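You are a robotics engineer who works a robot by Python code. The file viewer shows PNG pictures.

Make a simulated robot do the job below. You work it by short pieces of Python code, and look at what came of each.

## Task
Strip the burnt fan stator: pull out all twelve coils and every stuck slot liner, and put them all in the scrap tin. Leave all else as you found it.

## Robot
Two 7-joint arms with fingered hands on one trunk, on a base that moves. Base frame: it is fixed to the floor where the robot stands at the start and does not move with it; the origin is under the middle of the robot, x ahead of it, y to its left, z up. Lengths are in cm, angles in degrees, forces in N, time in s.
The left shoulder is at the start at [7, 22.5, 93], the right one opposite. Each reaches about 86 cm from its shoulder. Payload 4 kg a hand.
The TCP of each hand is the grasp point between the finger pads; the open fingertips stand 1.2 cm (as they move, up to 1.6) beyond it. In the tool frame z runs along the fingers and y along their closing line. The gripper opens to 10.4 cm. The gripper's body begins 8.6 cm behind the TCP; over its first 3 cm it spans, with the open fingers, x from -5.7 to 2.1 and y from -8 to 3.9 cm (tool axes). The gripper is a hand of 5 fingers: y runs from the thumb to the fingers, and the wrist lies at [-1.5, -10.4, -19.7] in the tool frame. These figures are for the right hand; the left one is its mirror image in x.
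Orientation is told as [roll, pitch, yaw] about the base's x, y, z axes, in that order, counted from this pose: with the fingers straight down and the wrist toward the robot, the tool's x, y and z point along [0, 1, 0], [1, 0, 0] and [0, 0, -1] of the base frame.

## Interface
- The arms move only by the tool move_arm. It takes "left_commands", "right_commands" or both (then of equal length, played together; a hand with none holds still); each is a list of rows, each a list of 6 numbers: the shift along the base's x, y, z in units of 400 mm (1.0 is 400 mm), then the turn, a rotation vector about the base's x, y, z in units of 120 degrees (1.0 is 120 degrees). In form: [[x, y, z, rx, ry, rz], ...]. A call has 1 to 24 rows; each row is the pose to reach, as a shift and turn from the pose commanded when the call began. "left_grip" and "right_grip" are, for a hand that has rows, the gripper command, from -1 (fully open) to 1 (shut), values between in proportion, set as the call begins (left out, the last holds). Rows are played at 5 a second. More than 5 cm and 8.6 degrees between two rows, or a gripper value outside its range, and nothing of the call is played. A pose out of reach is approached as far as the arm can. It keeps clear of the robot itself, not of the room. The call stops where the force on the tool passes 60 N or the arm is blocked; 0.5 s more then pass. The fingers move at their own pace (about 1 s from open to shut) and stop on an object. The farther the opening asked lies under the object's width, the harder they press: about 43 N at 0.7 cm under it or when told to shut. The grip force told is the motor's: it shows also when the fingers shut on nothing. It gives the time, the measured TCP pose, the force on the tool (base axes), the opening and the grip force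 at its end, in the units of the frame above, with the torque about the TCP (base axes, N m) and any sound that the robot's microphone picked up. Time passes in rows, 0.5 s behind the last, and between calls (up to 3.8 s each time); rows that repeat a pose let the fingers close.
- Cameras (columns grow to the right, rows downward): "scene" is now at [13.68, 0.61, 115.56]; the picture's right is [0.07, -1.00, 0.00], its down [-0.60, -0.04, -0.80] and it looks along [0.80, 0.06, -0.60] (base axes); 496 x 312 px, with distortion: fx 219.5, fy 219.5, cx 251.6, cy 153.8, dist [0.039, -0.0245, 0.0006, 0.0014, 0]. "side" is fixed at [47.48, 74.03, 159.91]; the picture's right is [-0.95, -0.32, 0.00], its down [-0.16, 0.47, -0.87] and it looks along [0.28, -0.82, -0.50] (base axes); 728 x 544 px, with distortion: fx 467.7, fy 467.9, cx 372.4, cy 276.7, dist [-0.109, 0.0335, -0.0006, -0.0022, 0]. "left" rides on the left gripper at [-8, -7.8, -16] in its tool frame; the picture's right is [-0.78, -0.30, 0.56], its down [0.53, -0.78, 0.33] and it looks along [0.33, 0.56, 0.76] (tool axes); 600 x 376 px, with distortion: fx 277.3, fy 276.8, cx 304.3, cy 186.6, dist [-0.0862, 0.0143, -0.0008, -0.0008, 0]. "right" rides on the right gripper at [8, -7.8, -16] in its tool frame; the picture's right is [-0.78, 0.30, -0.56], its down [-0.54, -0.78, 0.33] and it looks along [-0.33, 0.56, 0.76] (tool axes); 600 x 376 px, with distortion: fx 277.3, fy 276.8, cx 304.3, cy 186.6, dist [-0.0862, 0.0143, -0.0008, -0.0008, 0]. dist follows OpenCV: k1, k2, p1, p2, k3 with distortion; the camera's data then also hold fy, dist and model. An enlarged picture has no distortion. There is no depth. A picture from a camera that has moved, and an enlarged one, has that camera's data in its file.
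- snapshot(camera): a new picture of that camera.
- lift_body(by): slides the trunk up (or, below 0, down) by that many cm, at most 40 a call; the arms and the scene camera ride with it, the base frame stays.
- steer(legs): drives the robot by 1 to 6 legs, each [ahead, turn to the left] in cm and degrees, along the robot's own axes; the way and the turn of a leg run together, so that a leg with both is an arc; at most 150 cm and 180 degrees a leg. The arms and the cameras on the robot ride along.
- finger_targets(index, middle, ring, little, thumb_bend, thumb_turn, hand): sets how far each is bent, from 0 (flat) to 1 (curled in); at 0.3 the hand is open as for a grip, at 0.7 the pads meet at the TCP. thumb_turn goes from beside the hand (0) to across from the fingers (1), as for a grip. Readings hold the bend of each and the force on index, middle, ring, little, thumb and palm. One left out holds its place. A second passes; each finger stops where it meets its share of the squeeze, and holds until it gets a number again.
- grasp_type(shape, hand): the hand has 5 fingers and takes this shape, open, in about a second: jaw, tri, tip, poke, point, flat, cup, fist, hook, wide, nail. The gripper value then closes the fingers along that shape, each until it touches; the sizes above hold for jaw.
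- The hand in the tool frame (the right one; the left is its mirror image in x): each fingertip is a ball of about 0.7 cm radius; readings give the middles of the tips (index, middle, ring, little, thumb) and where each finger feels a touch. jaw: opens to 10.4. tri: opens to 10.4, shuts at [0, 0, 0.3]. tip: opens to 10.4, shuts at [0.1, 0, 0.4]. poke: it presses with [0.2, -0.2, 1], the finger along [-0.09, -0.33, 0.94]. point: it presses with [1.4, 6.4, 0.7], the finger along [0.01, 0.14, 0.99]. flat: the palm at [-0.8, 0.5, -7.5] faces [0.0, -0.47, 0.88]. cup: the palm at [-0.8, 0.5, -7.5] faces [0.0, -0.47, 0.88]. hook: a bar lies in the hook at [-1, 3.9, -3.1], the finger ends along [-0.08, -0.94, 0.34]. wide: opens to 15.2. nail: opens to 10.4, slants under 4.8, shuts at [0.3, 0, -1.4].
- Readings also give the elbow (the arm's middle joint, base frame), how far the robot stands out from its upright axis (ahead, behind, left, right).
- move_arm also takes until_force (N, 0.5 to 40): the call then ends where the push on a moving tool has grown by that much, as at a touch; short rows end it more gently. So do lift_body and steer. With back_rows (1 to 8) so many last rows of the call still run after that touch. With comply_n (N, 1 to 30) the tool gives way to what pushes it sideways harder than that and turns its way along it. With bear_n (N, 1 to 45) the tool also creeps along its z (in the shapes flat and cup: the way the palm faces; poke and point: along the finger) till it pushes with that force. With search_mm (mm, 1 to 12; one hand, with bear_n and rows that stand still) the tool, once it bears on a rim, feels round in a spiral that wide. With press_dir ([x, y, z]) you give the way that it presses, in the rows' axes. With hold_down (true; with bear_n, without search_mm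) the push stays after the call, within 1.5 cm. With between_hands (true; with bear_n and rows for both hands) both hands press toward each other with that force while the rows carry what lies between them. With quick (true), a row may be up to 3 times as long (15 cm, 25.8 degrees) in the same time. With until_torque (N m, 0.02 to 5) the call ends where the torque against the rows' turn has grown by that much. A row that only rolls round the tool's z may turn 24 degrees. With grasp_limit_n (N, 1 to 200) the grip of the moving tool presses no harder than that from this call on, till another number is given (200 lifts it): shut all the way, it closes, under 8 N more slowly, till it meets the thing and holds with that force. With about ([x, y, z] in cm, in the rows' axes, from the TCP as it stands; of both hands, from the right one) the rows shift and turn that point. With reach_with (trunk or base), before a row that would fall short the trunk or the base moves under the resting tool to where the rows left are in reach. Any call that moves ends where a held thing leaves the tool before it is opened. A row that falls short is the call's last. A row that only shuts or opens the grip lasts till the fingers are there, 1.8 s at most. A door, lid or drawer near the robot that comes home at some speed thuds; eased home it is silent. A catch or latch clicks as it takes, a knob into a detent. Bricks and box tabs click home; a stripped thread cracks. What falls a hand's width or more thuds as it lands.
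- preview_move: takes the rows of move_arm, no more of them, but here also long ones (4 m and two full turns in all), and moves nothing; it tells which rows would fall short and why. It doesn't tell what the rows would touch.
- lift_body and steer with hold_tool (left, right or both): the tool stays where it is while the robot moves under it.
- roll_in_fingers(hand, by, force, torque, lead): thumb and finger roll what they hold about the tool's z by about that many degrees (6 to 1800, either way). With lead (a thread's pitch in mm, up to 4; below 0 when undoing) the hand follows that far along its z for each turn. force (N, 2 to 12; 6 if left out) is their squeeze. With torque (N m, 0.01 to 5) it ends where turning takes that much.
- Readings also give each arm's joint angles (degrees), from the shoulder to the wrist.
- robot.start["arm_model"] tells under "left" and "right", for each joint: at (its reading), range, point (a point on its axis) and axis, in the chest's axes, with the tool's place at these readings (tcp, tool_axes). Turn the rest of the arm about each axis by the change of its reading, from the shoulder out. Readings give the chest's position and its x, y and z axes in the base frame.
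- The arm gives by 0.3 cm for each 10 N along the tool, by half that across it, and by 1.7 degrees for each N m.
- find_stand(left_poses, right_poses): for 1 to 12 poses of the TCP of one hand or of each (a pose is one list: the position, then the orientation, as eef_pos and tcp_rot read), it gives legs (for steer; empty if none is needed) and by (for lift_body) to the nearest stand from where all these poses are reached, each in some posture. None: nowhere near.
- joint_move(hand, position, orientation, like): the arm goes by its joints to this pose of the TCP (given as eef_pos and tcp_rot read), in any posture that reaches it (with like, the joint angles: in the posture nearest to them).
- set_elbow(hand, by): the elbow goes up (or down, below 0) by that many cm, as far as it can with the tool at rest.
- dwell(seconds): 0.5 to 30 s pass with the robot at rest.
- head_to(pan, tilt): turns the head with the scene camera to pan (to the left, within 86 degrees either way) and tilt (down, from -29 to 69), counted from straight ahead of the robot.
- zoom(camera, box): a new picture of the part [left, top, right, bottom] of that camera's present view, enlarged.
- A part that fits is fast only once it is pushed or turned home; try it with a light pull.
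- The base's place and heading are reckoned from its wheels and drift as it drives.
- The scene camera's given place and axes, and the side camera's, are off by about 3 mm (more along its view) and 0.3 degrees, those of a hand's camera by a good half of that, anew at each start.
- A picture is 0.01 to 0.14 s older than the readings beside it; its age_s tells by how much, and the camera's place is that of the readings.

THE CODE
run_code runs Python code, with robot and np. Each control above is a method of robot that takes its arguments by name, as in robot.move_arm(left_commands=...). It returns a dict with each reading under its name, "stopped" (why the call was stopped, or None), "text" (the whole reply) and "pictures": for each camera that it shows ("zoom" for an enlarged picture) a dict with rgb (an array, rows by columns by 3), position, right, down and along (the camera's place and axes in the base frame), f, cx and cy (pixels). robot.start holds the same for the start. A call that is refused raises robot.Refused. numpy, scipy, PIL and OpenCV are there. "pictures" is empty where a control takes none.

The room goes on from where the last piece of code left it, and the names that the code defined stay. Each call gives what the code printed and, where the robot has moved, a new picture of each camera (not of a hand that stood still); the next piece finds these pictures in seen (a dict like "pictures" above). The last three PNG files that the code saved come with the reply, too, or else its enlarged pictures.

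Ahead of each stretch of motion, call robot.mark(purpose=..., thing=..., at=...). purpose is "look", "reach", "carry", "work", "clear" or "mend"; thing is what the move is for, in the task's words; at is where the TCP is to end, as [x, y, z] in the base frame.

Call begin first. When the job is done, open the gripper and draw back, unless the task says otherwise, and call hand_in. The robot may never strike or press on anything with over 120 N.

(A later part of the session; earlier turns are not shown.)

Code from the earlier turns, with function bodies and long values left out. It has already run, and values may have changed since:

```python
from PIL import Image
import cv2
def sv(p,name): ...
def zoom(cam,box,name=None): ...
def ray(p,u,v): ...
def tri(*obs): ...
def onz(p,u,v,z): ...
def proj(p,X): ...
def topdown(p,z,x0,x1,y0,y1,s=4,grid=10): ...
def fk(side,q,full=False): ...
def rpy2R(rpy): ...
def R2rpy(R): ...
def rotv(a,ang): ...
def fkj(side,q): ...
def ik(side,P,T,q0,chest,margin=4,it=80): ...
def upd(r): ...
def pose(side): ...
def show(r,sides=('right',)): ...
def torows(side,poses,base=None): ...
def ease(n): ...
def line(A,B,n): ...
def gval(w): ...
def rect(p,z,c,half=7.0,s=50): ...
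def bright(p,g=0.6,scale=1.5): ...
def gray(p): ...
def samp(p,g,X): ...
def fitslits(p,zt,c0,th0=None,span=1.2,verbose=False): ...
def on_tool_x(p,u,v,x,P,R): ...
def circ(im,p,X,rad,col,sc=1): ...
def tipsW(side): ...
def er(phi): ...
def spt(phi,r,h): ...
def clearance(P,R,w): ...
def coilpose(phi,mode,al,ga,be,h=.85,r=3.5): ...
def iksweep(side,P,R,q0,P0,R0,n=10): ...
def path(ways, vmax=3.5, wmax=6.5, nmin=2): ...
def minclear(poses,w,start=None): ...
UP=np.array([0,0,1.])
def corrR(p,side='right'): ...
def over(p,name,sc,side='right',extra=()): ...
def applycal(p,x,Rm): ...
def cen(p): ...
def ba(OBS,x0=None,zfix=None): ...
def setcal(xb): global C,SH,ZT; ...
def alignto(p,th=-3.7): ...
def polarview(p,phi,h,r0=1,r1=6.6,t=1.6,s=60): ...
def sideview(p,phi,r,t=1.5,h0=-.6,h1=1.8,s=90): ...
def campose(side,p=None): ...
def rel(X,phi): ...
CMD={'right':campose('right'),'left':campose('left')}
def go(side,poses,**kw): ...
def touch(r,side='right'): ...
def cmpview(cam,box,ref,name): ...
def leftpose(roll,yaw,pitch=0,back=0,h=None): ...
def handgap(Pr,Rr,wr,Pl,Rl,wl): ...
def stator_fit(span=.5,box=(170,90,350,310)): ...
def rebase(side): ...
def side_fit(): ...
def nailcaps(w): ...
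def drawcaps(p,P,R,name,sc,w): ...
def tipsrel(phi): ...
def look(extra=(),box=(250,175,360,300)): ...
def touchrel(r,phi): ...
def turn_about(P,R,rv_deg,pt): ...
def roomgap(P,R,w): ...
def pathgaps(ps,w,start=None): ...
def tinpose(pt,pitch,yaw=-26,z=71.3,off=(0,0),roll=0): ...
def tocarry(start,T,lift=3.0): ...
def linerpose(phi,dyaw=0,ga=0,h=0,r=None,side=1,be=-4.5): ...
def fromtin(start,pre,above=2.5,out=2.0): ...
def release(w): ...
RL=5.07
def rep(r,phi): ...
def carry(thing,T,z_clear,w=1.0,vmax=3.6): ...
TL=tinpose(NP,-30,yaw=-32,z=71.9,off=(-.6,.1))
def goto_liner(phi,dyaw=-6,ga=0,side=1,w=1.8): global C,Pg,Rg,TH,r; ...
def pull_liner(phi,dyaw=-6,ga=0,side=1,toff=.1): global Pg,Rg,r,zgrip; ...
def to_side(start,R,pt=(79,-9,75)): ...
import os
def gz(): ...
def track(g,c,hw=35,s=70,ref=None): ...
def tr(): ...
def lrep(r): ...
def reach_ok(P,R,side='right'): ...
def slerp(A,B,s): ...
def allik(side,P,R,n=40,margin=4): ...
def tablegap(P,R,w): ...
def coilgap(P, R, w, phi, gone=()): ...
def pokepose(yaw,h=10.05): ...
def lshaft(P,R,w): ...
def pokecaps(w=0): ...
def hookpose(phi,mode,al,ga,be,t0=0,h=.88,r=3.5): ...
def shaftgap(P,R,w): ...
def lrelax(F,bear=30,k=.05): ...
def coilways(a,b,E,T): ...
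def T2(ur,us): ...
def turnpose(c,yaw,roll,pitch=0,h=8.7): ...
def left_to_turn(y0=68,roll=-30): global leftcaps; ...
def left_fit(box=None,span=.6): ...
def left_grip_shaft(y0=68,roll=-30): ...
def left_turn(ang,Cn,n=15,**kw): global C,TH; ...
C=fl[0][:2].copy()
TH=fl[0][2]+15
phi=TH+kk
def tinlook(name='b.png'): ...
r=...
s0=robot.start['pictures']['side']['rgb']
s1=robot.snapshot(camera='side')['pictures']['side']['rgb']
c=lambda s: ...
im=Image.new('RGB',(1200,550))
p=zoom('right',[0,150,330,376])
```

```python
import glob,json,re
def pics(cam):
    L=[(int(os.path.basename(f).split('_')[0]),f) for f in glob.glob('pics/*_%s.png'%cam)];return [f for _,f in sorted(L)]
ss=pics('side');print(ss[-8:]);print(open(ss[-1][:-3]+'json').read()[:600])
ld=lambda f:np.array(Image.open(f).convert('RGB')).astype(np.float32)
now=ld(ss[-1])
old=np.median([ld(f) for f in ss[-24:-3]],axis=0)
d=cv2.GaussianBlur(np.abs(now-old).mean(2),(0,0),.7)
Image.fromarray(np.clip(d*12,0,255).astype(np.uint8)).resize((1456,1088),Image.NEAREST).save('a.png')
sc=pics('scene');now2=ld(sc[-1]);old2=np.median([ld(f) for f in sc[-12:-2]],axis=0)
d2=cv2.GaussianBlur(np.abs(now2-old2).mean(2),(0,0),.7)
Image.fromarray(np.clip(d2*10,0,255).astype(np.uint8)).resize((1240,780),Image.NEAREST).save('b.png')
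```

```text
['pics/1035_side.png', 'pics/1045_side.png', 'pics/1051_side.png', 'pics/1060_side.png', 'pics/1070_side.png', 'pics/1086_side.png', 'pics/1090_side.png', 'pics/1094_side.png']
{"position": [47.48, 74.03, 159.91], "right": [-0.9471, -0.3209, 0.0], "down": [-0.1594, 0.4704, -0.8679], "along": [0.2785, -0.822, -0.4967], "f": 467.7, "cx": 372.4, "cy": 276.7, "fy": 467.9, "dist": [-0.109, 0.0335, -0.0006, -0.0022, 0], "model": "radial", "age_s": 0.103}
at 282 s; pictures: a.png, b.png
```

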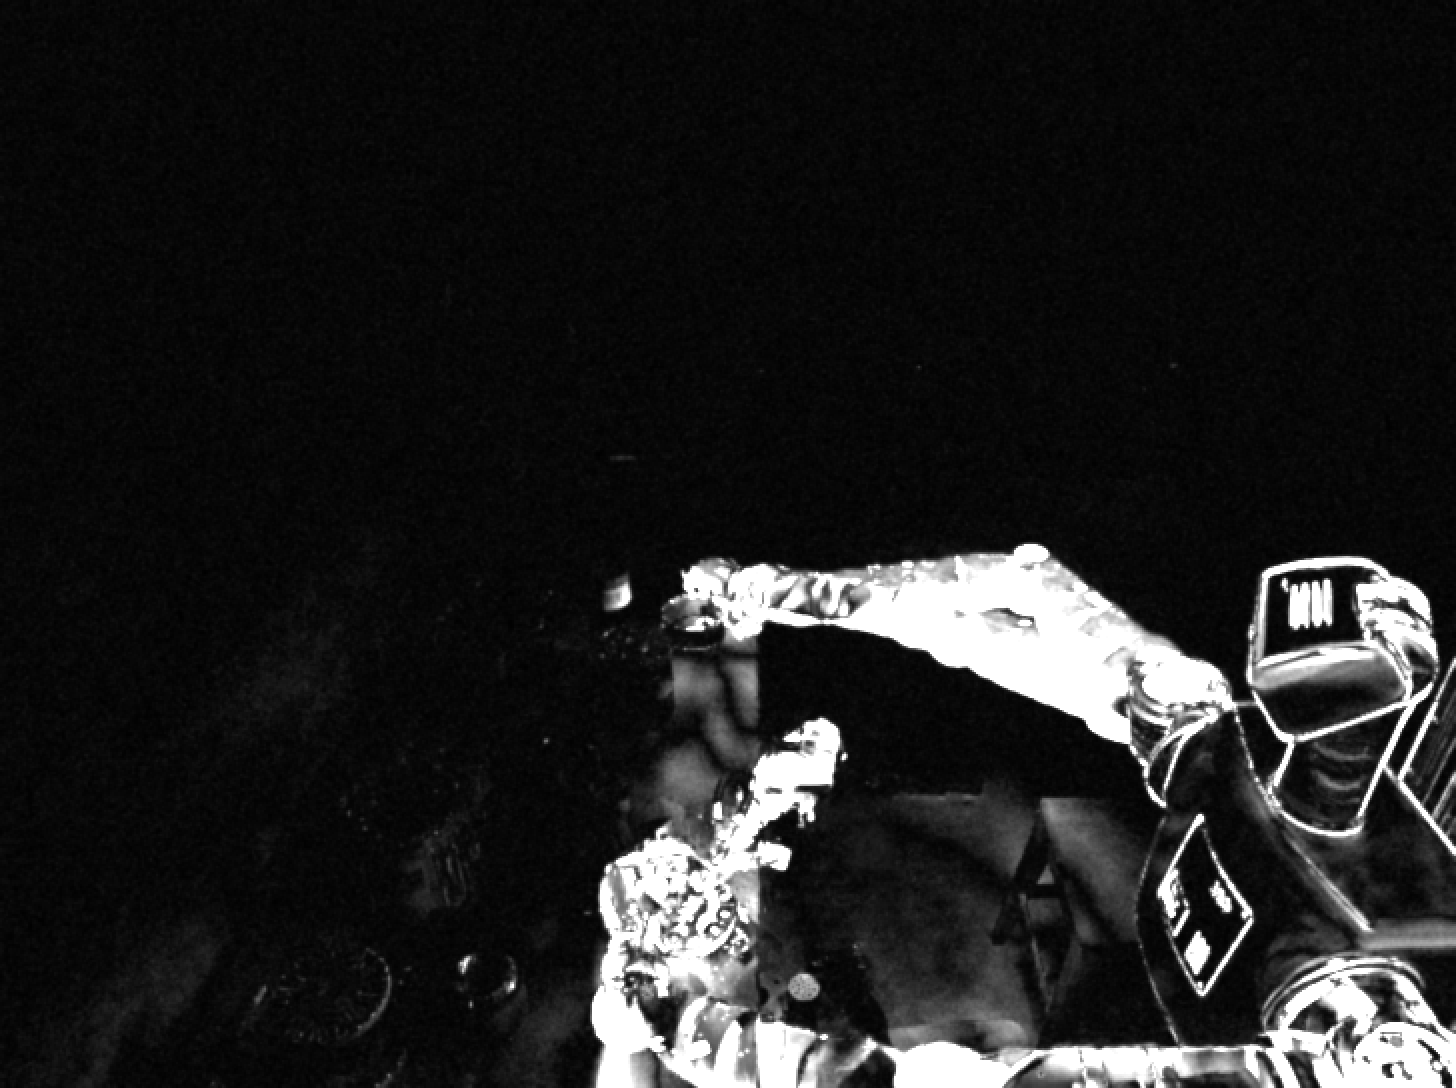

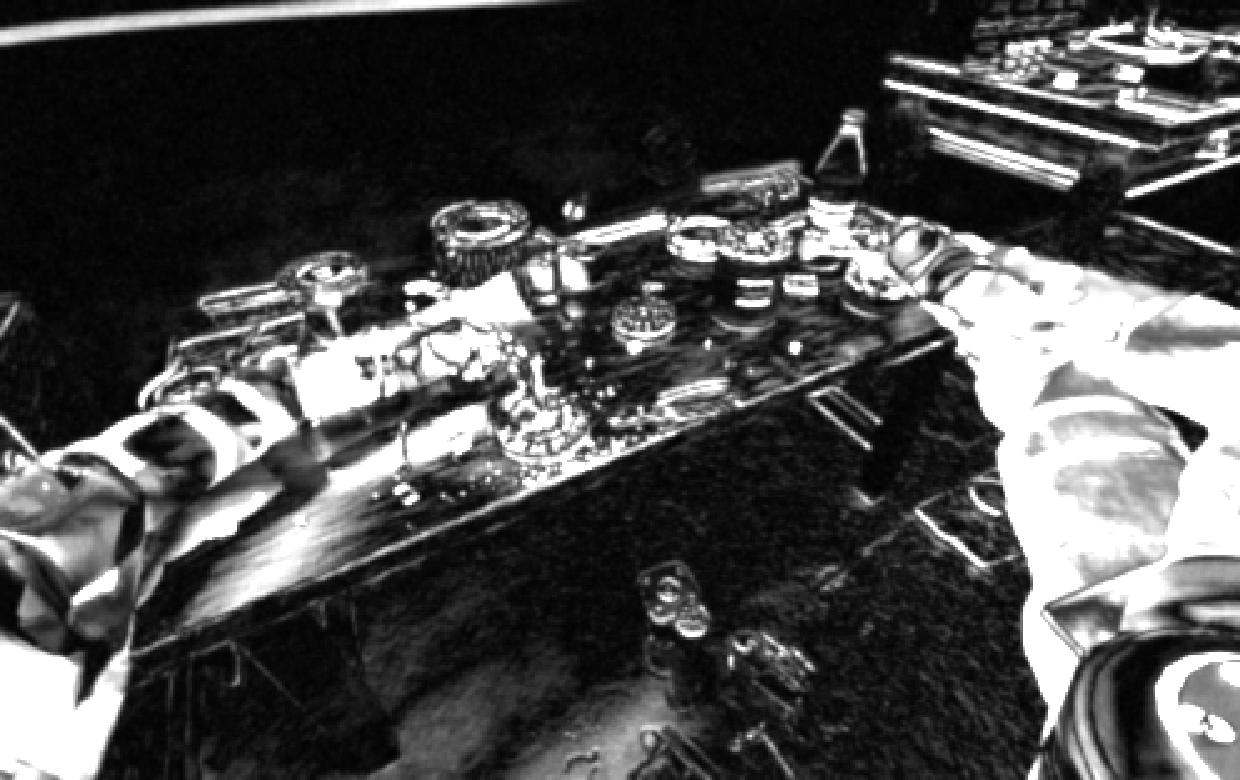

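```python
p=zoom('left',[345,105,425,200]);bright(p,g=.6,scale=2).save('a.png')
p=zoom('scene',[315,85,400,150]);bright(p,g=.6,scale=2.2).save('b.png')
p=zoom('right',[190,90,380,280]);bright(p,g=.6,scale=2).save('c.png')
```

```text
at 282 s; pictures: a.png, b.png, c.png
```

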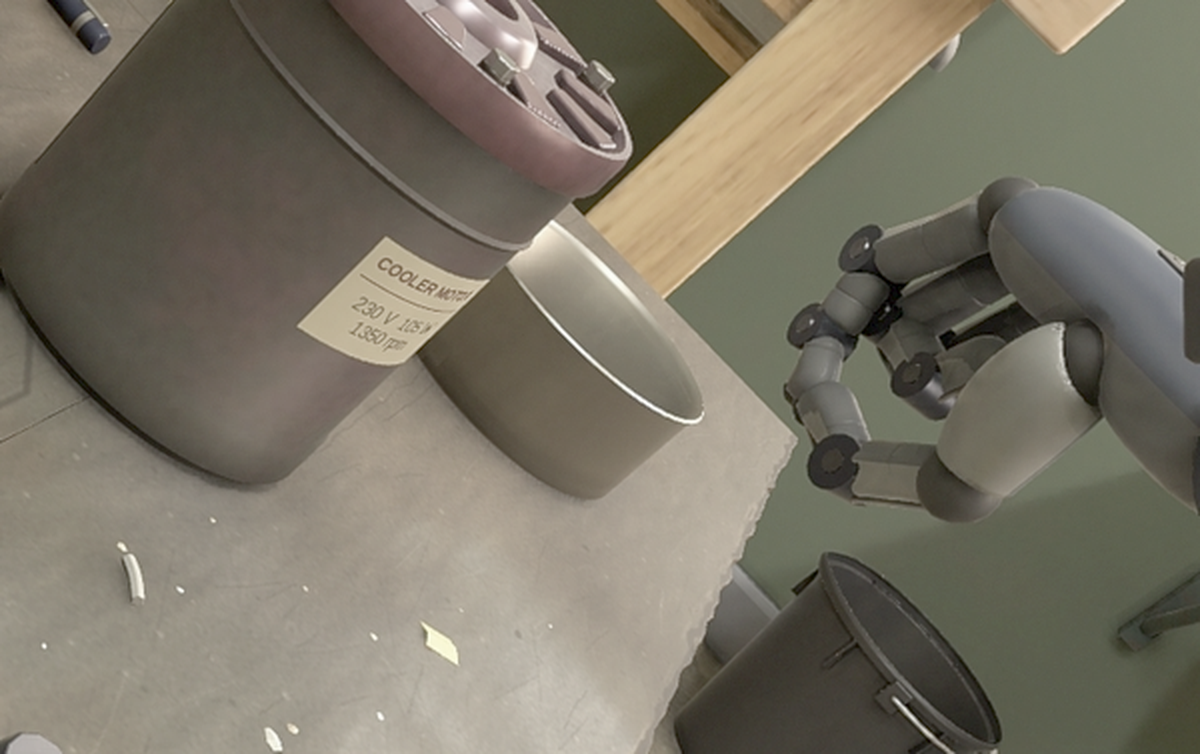

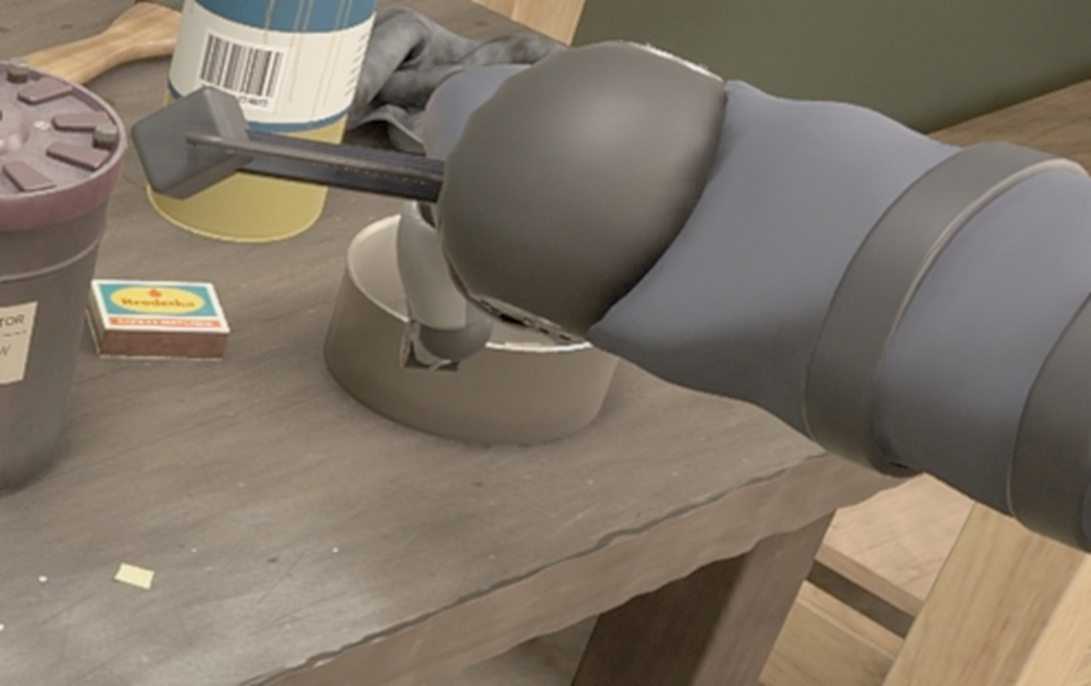

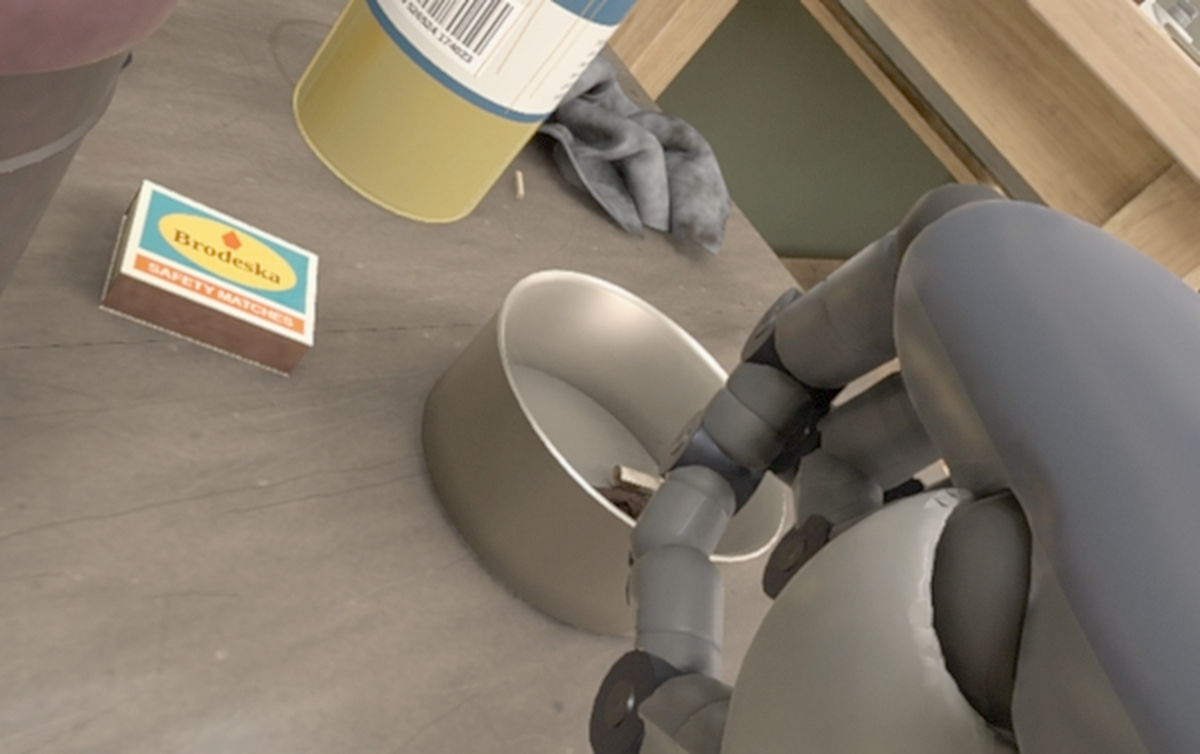

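```python
def newspots(now,olds,gain=14,name='a.png'):
    hp=lambda x:(lambda g:g-cv2.GaussianBlur(g,(0,0),3))(cv2.GaussianBlur(x.mean(2),(0,0),.6))
    n=hp(now);D=np.min([np.abs(n-hp(o)) for o in olds],axis=0)
    Image.fromarray(np.clip(D*gain,0,255).astype(np.uint8)).resize((now.shape[1]*2,now.shape[0]*2),Image.NEAREST).save(name);return D
ss=pics('side');before=[f for f in ss if int(os.path.basename(f).split('_')[0])<=1086]
olds=[ld(f) for f in before[-60::2]]+[ld(before[-1])]
D=newspots(ld(ss[-1]),olds,gain=30)
from scipy import ndimage as ndi
lab,n=ndi.label(D>2.5)
for i,sl in enumerate(ndi.find_objects(lab)):
    m=(lab[sl]==i+1);y,x=sl[0].start,sl[1].start
    if D[sl].max()>3.5 and not (335<x<640 and 265<y<345) and not (x>560 and y>270): print(x,y,m.sum(),round(float(D[sl].max()),1))
```

```text
302 316 4 7.4
313 319 4 4.4
321 323 6 6.4
507 346 2 3.9
528 346 5 7.0
540 346 12 9.5
512 347 4 3.8
515 347 3 4.6
538 347 1 3.6
517 348 7 4.5
526 348 2 4.1
538 349 7 6.2
520 352 2 3.5
523 352 6 7.3
527 352 1 4.6
541 355 1 5.1
537 358 2 3.7
541 359 1 5.2
539 360 3 4.9
542 360 1 4.0
272 369 4 8.7
376 385 1 5.5
375 394 1 4.1
375 396 2 3.8
482 398 4 3.7
521 399 9 4.0
358 403 3 3.7
360 417 4 7.0
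342 423 1 4.5
325 424 3 9.6
337 424 5 4.9
342 424 6 14.0
358 424 2 4.1
314 425 13 9.9
326 425 7 12.4
363 425 2 3.6
332 427 3 4.6
362 427 2 3.7
335 428 4 8.0
358 428 1 4.8
360 428 1 3.7
311 429 3 30.1
321 429 3 8.0
326 429 1 4.1
338 429 15 6.4
324 430 1 3.6
356 430 8 11.4
315 431 3 3.7
342 431 11 9.2
315 432 38 10.3
330 432 1 4.5
335 432 2 5.5
346 432 1 4.0
332 433 6 4.8
302 434 1 3.6
312 434 1 5.2
341 434 1 5.5
303 435 3 7.3
349 435 4 12.2
310 436 9 5.1
346 436 8 21.3
352 436 3 16.6
519 436 28 6.3
330 437 1 3.9
353 438 5 11.1
326 439 5 4.9
350 439 2 7.4
321 440 7 9.7
344 440 5 5.0
348 440 3 6.1
355 440 6 28.5
331 441 10 5.8
339 441 4 4.2
359 441 3 7.9
323 442 6 10.3
335 442 5 6.8
349 442 4 7.4
320 444 1 5.3
340 444 8 3.8
353 444 33 12.7
357 444 3 6.4
367 444 3 7.7
317 445 3 3.7
359 446 2 9.2
327 447 1 3.9
358 447 34 34.8
335 448 9 4.9
340 448 1 4.5
344 448 20 26.5
331 449 1 5.3
327 450 1 5.3
514 450 5 3.6
328 451 4 5.1
366 452 3 8.1
333 453 1 4.1
334 454 3 3.9
342 455 4 6.4
355 455 1 7.1
354 456 1 3.5
359 456 18 19.6
366 457 4 9.0
317 458 1 7.6
325 458 3 7.2
348 458 21 7.1
345 459 2 8.8
303 462 2 6.4
340 462 11 5.4
322 463 20 19.0
360 463 7 5.5
366 463 2 4.2
356 464 8 11.0
363 465 1 5.2
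308 466 21 15.0
349 466 3 7.2
353 466 14 7.5
359 467 1 5.3
343 468 50 9.9
317 469 1 3.6
339 469 9 3.8
361 469 4 4.1
336 470 1 4.1
357 470 7 6.3
308 471 2 5.8
328 471 3 3.7
305 472 1 6.1
333 472 3 4.2
335 473 2 4.2
354 473 1 4.0
427 473 2 7.7
331 474 1 5.4
311 475 1 3.7
323 475 1 4.0
346 475 7 6.2
343 477 3 4.1
521 481 8 3.6
310 483 9 11.8
316 483 6 8.5
322 483 2 3.6
331 484 3 7.6
320 485 4 8.8
329 485 3 3.7
332 486 1 4.0
521 486 4 3.8
304 488 4 6.2
334 488 7 4.8
393 488 4 4.2
315 489 2 6.2
330 489 1 6.8
309 491 3 6.5
317 491 4 13.6
341 492 8 3.7
524 492 12 4.2
309 493 2 4.5
333 493 1 3.5
306 495 1 6.4
312 495 2 5.6
346 495 1 3.9
351 495 7 4.7
314 496 1 4.1
313 497 1 4.5
355 497 2 3.7
307 498 2 6.3
350 499 5 5.2
297 500 1 4.4
360 500 2 5.2
371 506 1 6.0
383 507 6 6.6
348 509 1 6.3
390 511 1 6.0
405 511 8 4.0
339 513 1 6.1
297 514 2 5.1
364 514 1 4.3
363 515 2 5.9
410 515 12 5.9
406 516 1 4.5
408 516 1 5.4
362 517 2 4.0
403 517 7 4.0
410 518 2 5.1
412 519 1 4.5
414 519 14 4.5
463 520 3 3.7
436 521 1 5.1
465 521 1 4.6
467 521 37 29.4
434 522 2 3.9
444 522 19 5.8
477 522 12 6.8
317 523 8 3.7
457 523 19 26.9
482 523 3 6.7
499 523 37 5.2
539 523 1 4.1
482 524 42 7.7
521 524 3 3.8
528 524 2 4.4
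537 524 1 4.8
320 525 8 3.8
450 525 11 8.5
518 525 3 9.4
312 527 5 3.6
326 527 4 4.0
492 528 8 4.6
328 529 1 3.7
331 529 11 3.7
450 529 1 5.0
463 530 5 7.3
400 531 1 3.6
459 531 2 5.6
483 531 1 7.3
464 532 10 7.7
469 532 20 8.8
460 533 8 6.8
480 533 8 12.4
541 534 2 5.6
337 537 4 3.6
467 537 2 6.0
490 537 1 5.2
542 541 3 4.4
at 282 s; pictures: a.png
```

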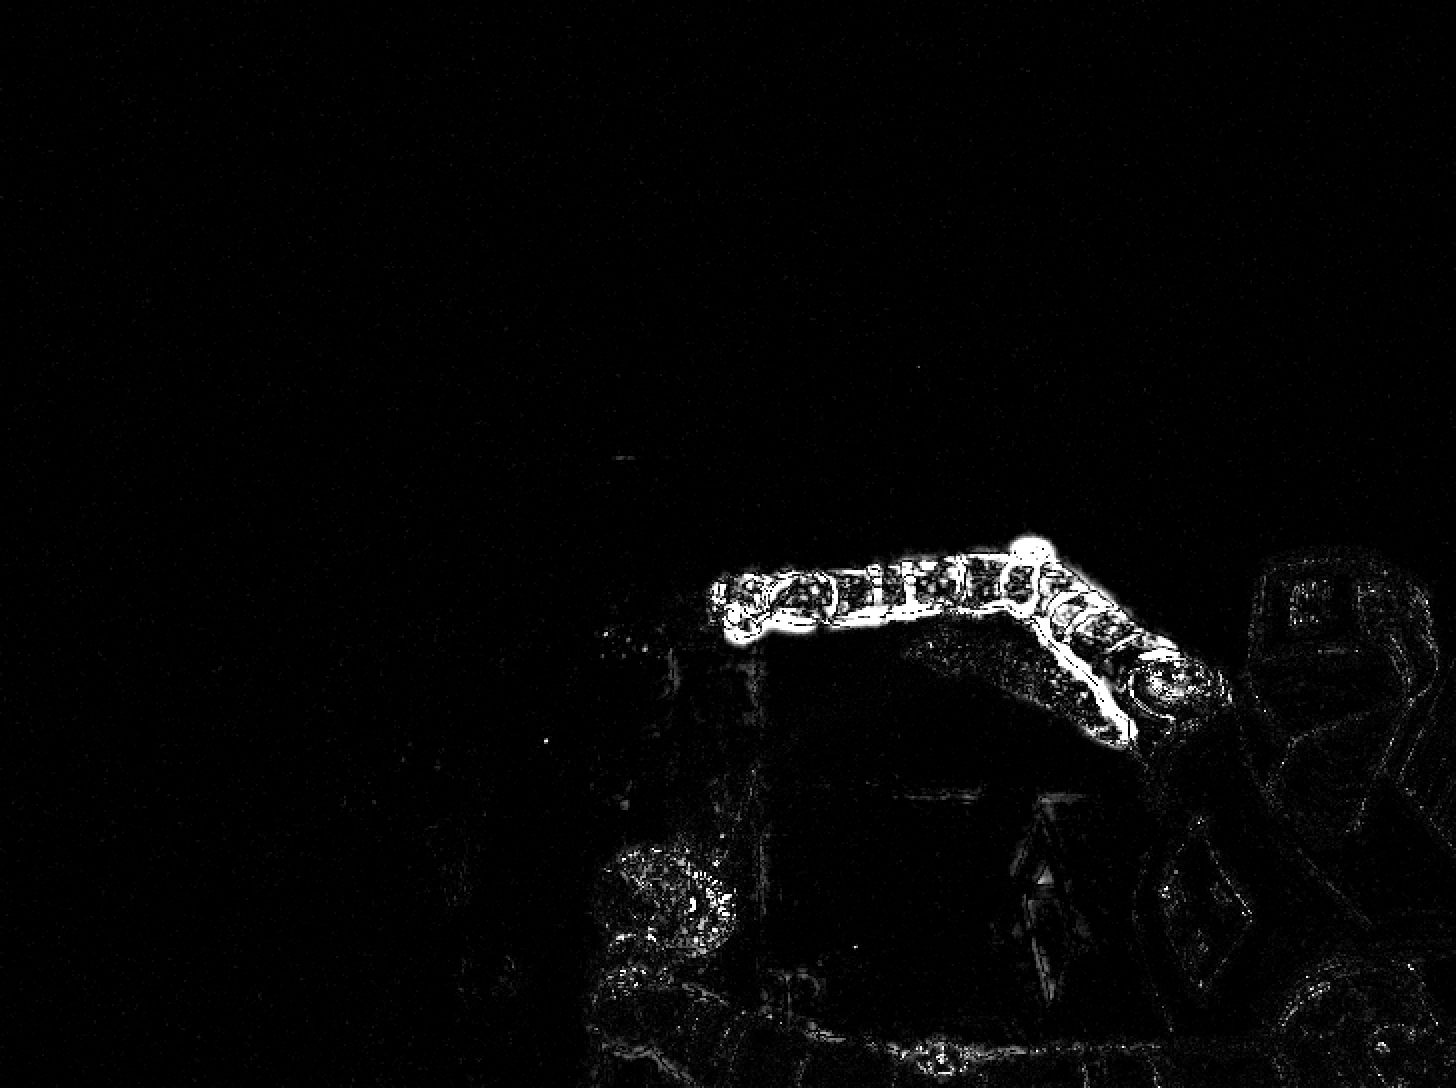

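```python
p=zoom('scene',[230,160,350,236]);bright(p,g=.75,scale=2.4).save('a.png')
p=zoom('scene',[310,225,440,312]);bright(p,g=.75,scale=2.4).save('b.png')
p=zoom('scene',[190,228,322,312]);bright(p,g=.75,scale=2.4).save('c.png')
```

```text
at 282 s; pictures: a.png, b.png, c.png
```

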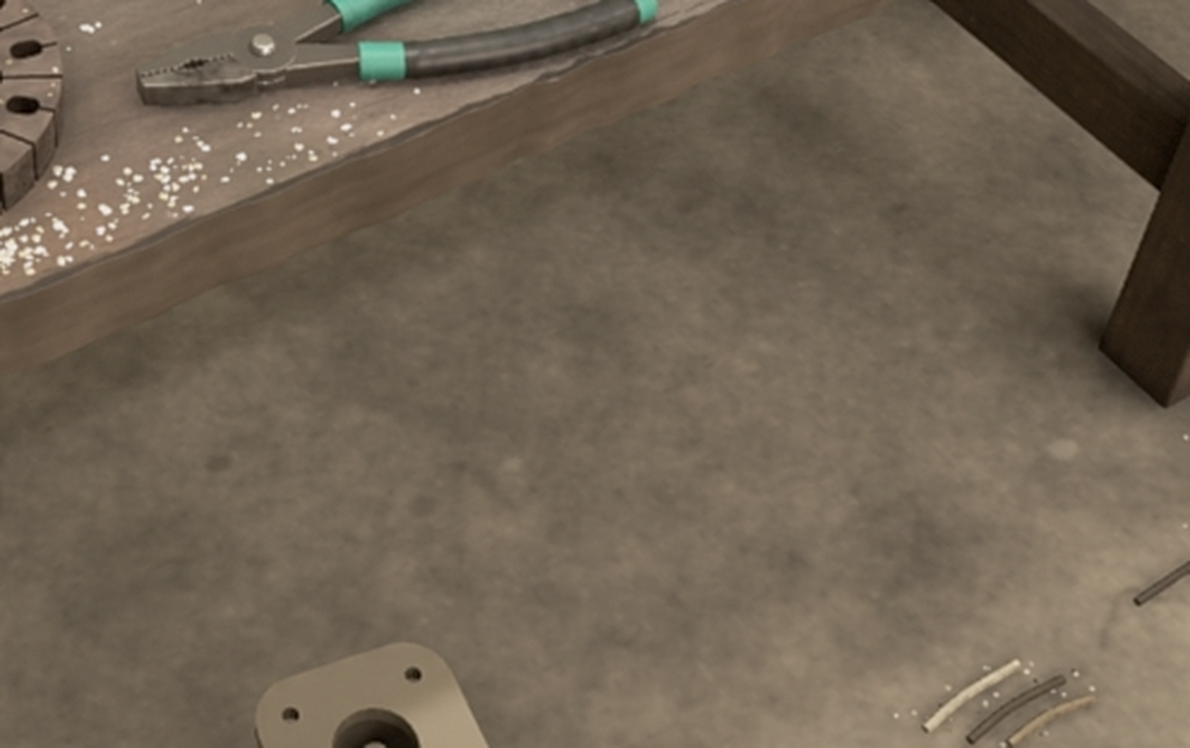

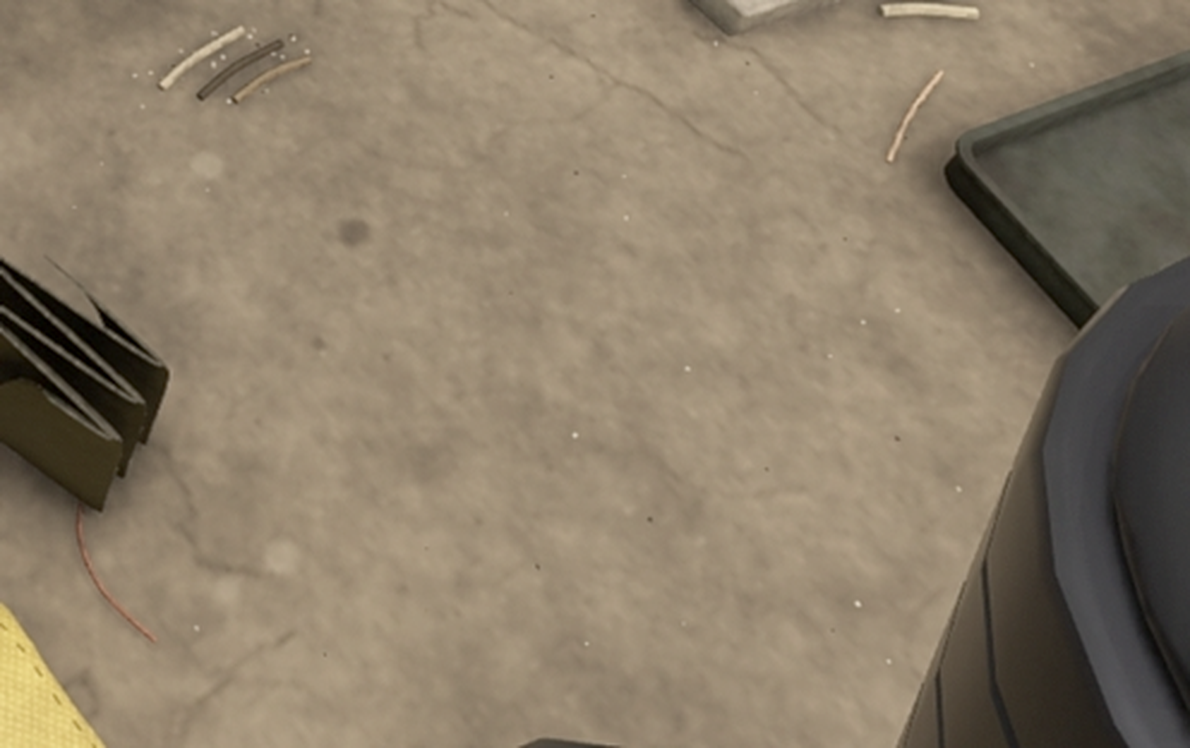

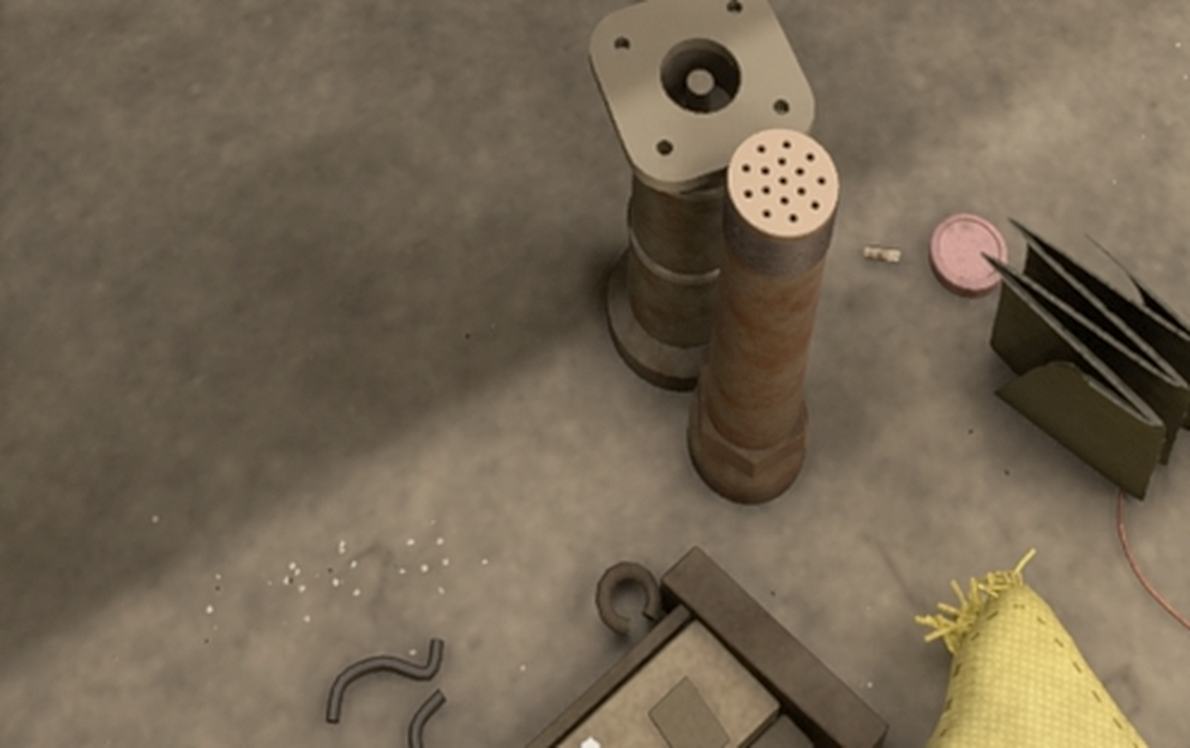

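```python
p=zoom('scene',[276,247,302,264]);bright(p,g=.75,scale=2).save('a.png');print(p['rgb'].shape)
sc=pics('scene');ims=[Image.open(f).crop((265,235,320,280)).resize((385,315),Image.BICUBIC) for f in (sc[-14],sc[-3],sc[-1])];print(sc[-14],sc[-3],sc[-2],sc[-1])
im=Image.new('RGB',(1155,315));[im.paste(x,(385*i,0)) for i,x in enumerate(ims)];im.save('b.png')
pz=zoom('scene',[190,228,322,312]);print(onz(pz,882/2.4,254/2.4,.35),onz(pz,864/2.4,252/2.4,.35),onz(pz,900/2.4,256/2.4,.35))
```

```text
(312, 496, 3)
pics/980_scene.png pics/1070_scene.png pics/1086_scene.png pics/1090_scene.png
[ 76.60580638 -26.60859748   0.35      ] [ 76.91186822 -25.6190048    0.35      ] [ 76.30021632 -27.59666471   0.35      ]
at 282 s; pictures: a.png, b.png
```

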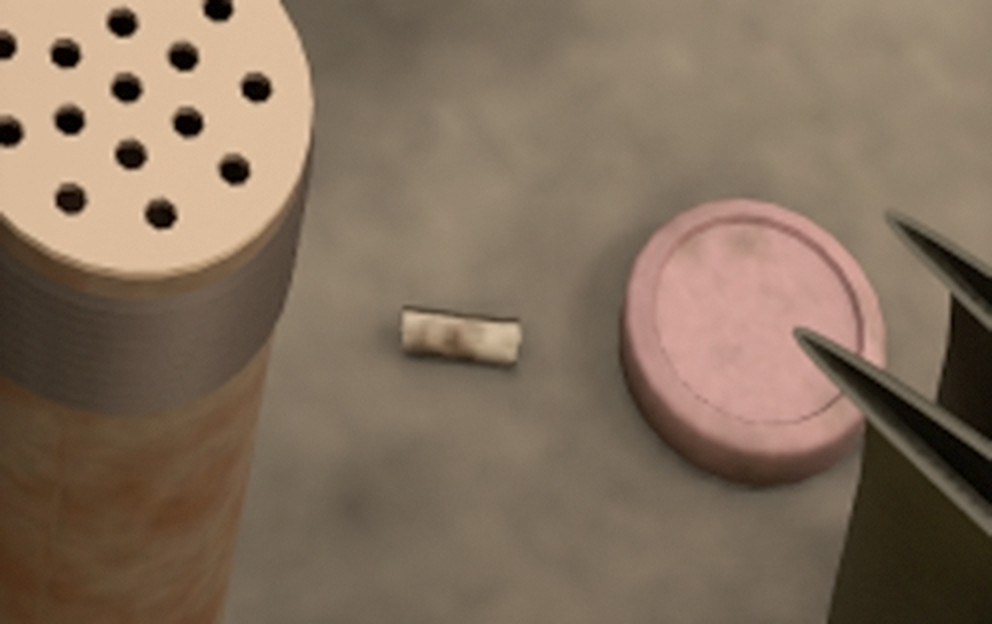

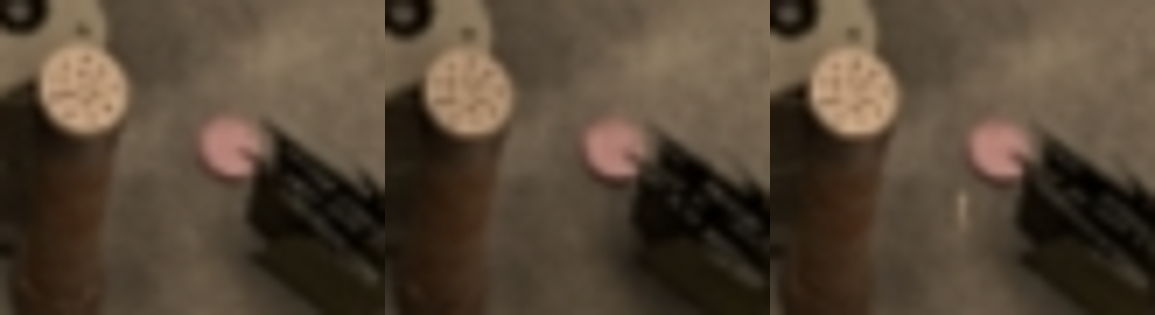

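```python
FLOOR=[np.array([76.6,-26.6,.35])]
def refit(minn=4):
    global C,TH
    f,p=stator_fit()
    if f[1]>=minn and f[2]<.012: C=f[0][:2].copy();TH=f[0][2]+15
    else: print('fit poor',f)
    return f
def seat_liner(kk,dyaw=-6,ga=0):
    global r,phi
    phi=TH+kk;a,b=rebase('right');Pg,Rg=linerpose(phi,dyaw,ga=ga,be=-3);Pg=Pg+er(phi)*.1
    h0=a[2]-Pg[2];hs=[h for h in (.6,.3) if h<h0-.1]+[.15,.15]
    r=go('right',[(Pg+UP*h,Rg) for h in hs],bear_n=2.5);print(refit());phi=TH+kk;rep(r,phi)
    tp=np.array(tipsrel(phi));e=np.array([RL-tp[:,0].mean(),.08-tp[:,1].mean()]);print('err',e.round(2));look([spt(phi,RL,0),spt(phi,RL,.3)]);return e
def draw_liner(kk,e,lim=10):
    global r,zgrip
    phi=TH+kk;a,b=rebase('right');d=er(phi)*e[0]+er(phi+90)*e[1]
    robot.mark(purpose='work',thing='slot liner',at=list(a+UP*3))
    if abs(e[0])>.09 or abs(e[1])>.25:
        r=go('right',[(a+d*.6+UP*.15,b),(a+d+UP*.1,b),(a+d-UP*.1,b)]);a,b=CMD['right']
    r=go('right',[(a,b)]*3,grip=1,grasp_limit_n=lim,bear_n=3);rep(r,phi)
    a,b=rebase('right');zgrip=a[2]
    r=go('right',[(a+UP*h,b) for h in (.04,.09,.15,.22,.3,.39,.49,.6,.73,.88)]);rep(r,phi);print(r['right_fingertips'][::4],touch(r))
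    return r['stopped'] is None and min(r['right_finger forces'][::4])>1.5
rebase('right');kk=30;phi=TH+kk+360
ok=goto_liner(phi,dyaw=-6)
if ok: e=seat_liner(kk)
```

```text
16 {'motor': 6.0, 'bottle': 18.2, 'st2': 7.2, 'tin': 9.4, 'table': 1.4, 'shaft': 2.4, 'left': 2.6} 
t 285.9 stopped None
  right [82.31, -0.4, 66.8] [0.0, -2.9, 29.9] F [0.2, 0.6, 0.4] w 1.81 gf 0.0 ff [0.0, 0.0, 0.1, 0.0, 0.0, 0.1]
(array([ 78.961,   3.933, -98.989]), 11, 0.005)
[[5.17, 1.73, 1.49], [4.91, -1.66, 1.4]]
(array([ 79.114,   3.978, -99.021]), 11, 0.004)
t 286.9 tcp [82.24, -0.55, 66.11] F(r,t,z) [0.2, -1.0, 2.4] w 1.8 gf 0.1 ff [0.1, 3.2] tips [[5.37, 1.67, 0.77], [5.09, -1.72, 0.68]] touch [[5.24, -1.82, 0.02]] [] 
err [-0.16  0.11]
at 287 s; pictures: scene, right, side, a.png
```

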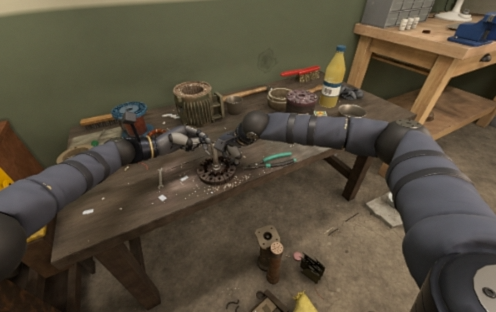

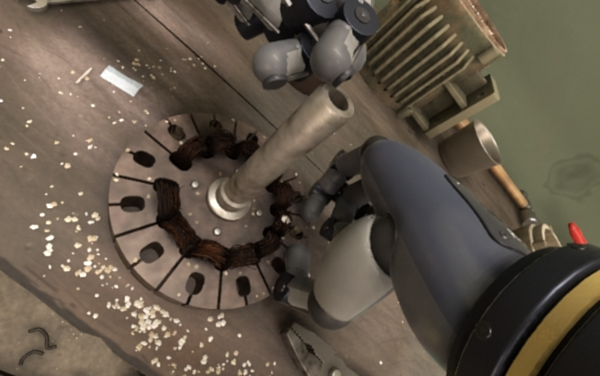

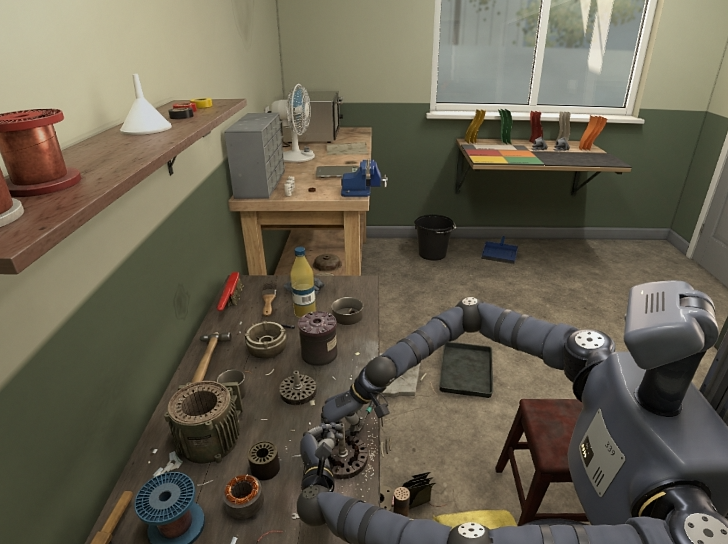

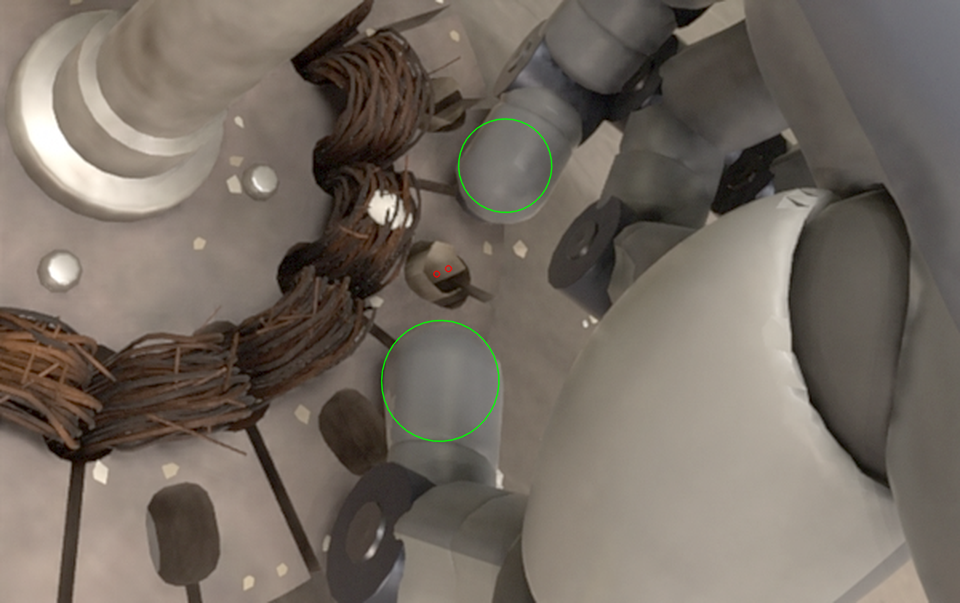

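```python
a,b=campose('right');print(b.T@(spt(phi,RL,.15)-a))
held=draw_liner(kk,e*[.85,1]);print(held)
a,b=campose('right');print(refit(),b.T@(spt(TH+kk,RL,1)-a))
look([spt(phi,RL,0)],box=(262,205,332,275))
```

```text
[ 0.42828828  0.02160552 -0.83533354]
t 288.9 tcp [82.28, -0.46, 66.18] F(r,t,z) [0.2, 0.4, 4.0] w 0.47 gf 0.0 ff [2.3, 1.3] tips [[5.03, 0.95, 0.77], [4.99, -0.81, 0.69]] touch [[4.74, 0.65, 0.1], [5.06, -0.66, 0.04]] [] 
t 291.4 tcp [82.27, -0.37, 66.9] F(r,t,z) [0.9, 0.2, -0.2] w 0.09 gf 3.7 ff [3.9, 4.0] tips [[4.82, 0.86, 1.34], [4.68, -0.75, 1.44]] touch [[4.85, 0.34, 0.73], [4.71, -0.26, 0.76]] ['heard: pop'] 
[[0.4, 0.84, -1.31], [0.37, -0.77, -1.49]] ['right_touch: [[0.32, 0.3, -0.73], -, -, -, [0.39, -0.31, -0.79]]', 'heard: pop']
True
(array([ 79.014,   4.101, -99.102]), 10, 0.006) [ 0.2195726  -0.03446072 -1.01624304]
at 291 s; pictures: scene, right, side, a.png
```

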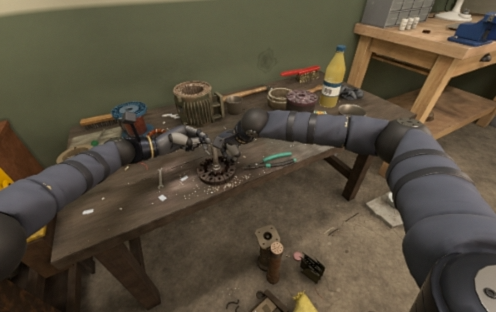

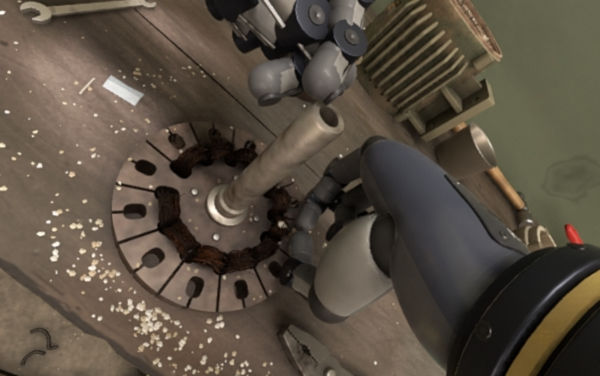

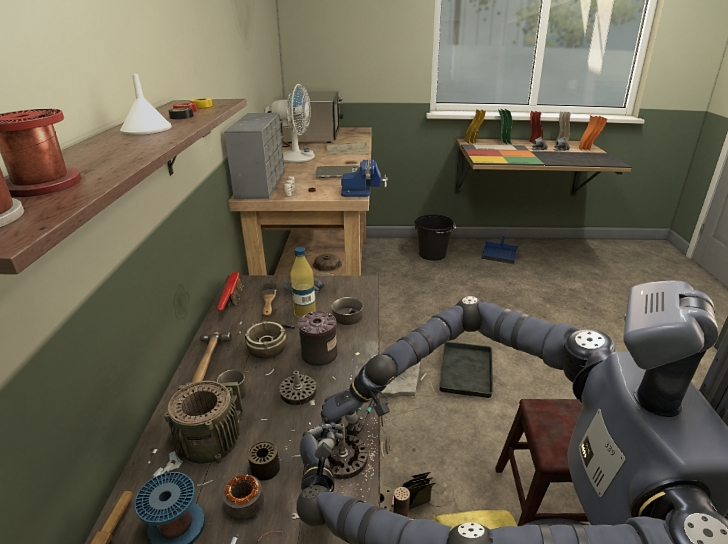

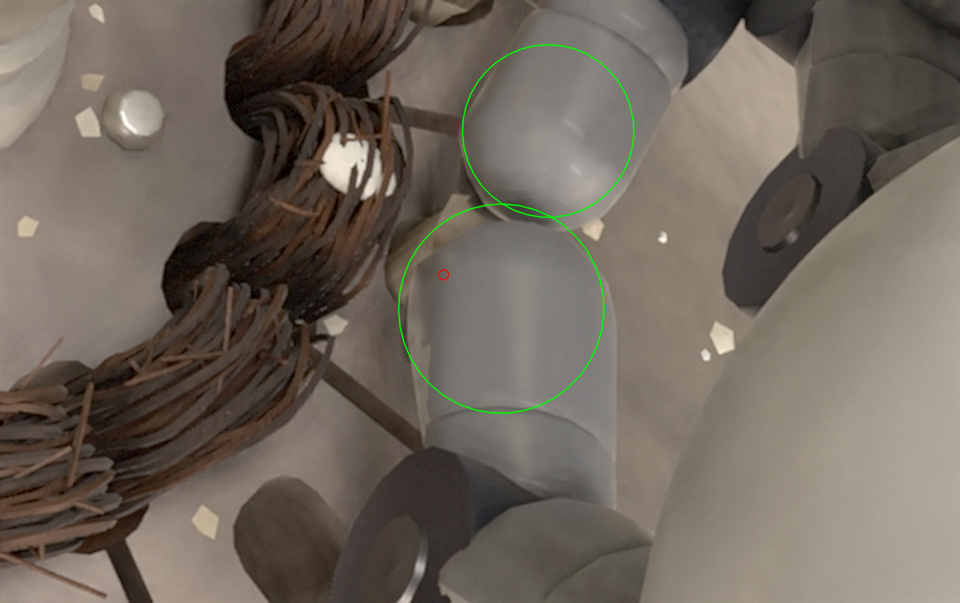

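```python
def carry_liner(z_clear,lim=6):
    global r
    a,b=CMD['right'];n=max(2,int(np.ceil((z_clear-a[2])/.7)));top=(np.r_[a[:2],z_clear],b)
    up=[(a+(top[0]-a)*s,b) for s in (np.arange(1,n+1)/n)**1.3]
    out=a[:2]-C;out/=np.linalg.norm(out);T=TL
    ways=[top,(top[0]+np.r_[out*.8+[1,-3],1.3],slerp(b,T[1],.06)),(np.array([86.,-27,72.5]),slerp(b,T[1],.5)),(T[0]+[-5,4.5,2.4],slerp(b,T[1],.92)),T]
    ps=up+path(ways,vmax=3.6);g=pathgaps(ps,.5);print(len(ps),g)
    pv=robot.preview_move(right_commands=torows('right',ps,CMD['right']))['text']
    if not pv.startswith('every') or min(g.values())<.3: print(pv[:300]);return False
    robot.mark(purpose='carry',thing='slot liner',at=list(T[0]))
    r=go('right',ps,grip=1,grasp_limit_n=lim);show(r);print(touch(r))
    return r['stopped'] is None and min(r['right_finger forces'][::4])>1.0
if carry_liner(zgrip+2.7):
    r=release(1.8);tinlook()
```

```text
20 {'motor': 3.5, 'bottle': 8.9, 'st2': 5.9, 'tin': 1.2, 'table': 1.7, 'shaft': 2.6, 'left': 2.1}
t 295.9 stopped None
  right [99.42, -54.7, 71.09] [0.0, -30.1, -31.9] F [-0.5, -0.6, 0.1] w 0.09 gf 5.8 ff [4.7, 0.0, 0.1, 0.0, 4.5, 0.1]
['right_touch: [[0.37, 0.33, -0.74], -, -, -, [0.4, -0.25, -0.81]]']
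t 297.4 stopped None
  right [99.35, -54.61, 71.02] [-0.1, -29.9, -32.0] F [0.4, -0.1, -0.3] w 1.77 gf 0.0 ff [0.0, 0.0, 0.0, 0.0, 0.0, 0.0]
['left_mean force: [0.02, 0.44, 1.66]', 'right_mean force: [0.09, -0.03, 0.08]']
at 297 s; pictures: scene, right, side, b.png
```

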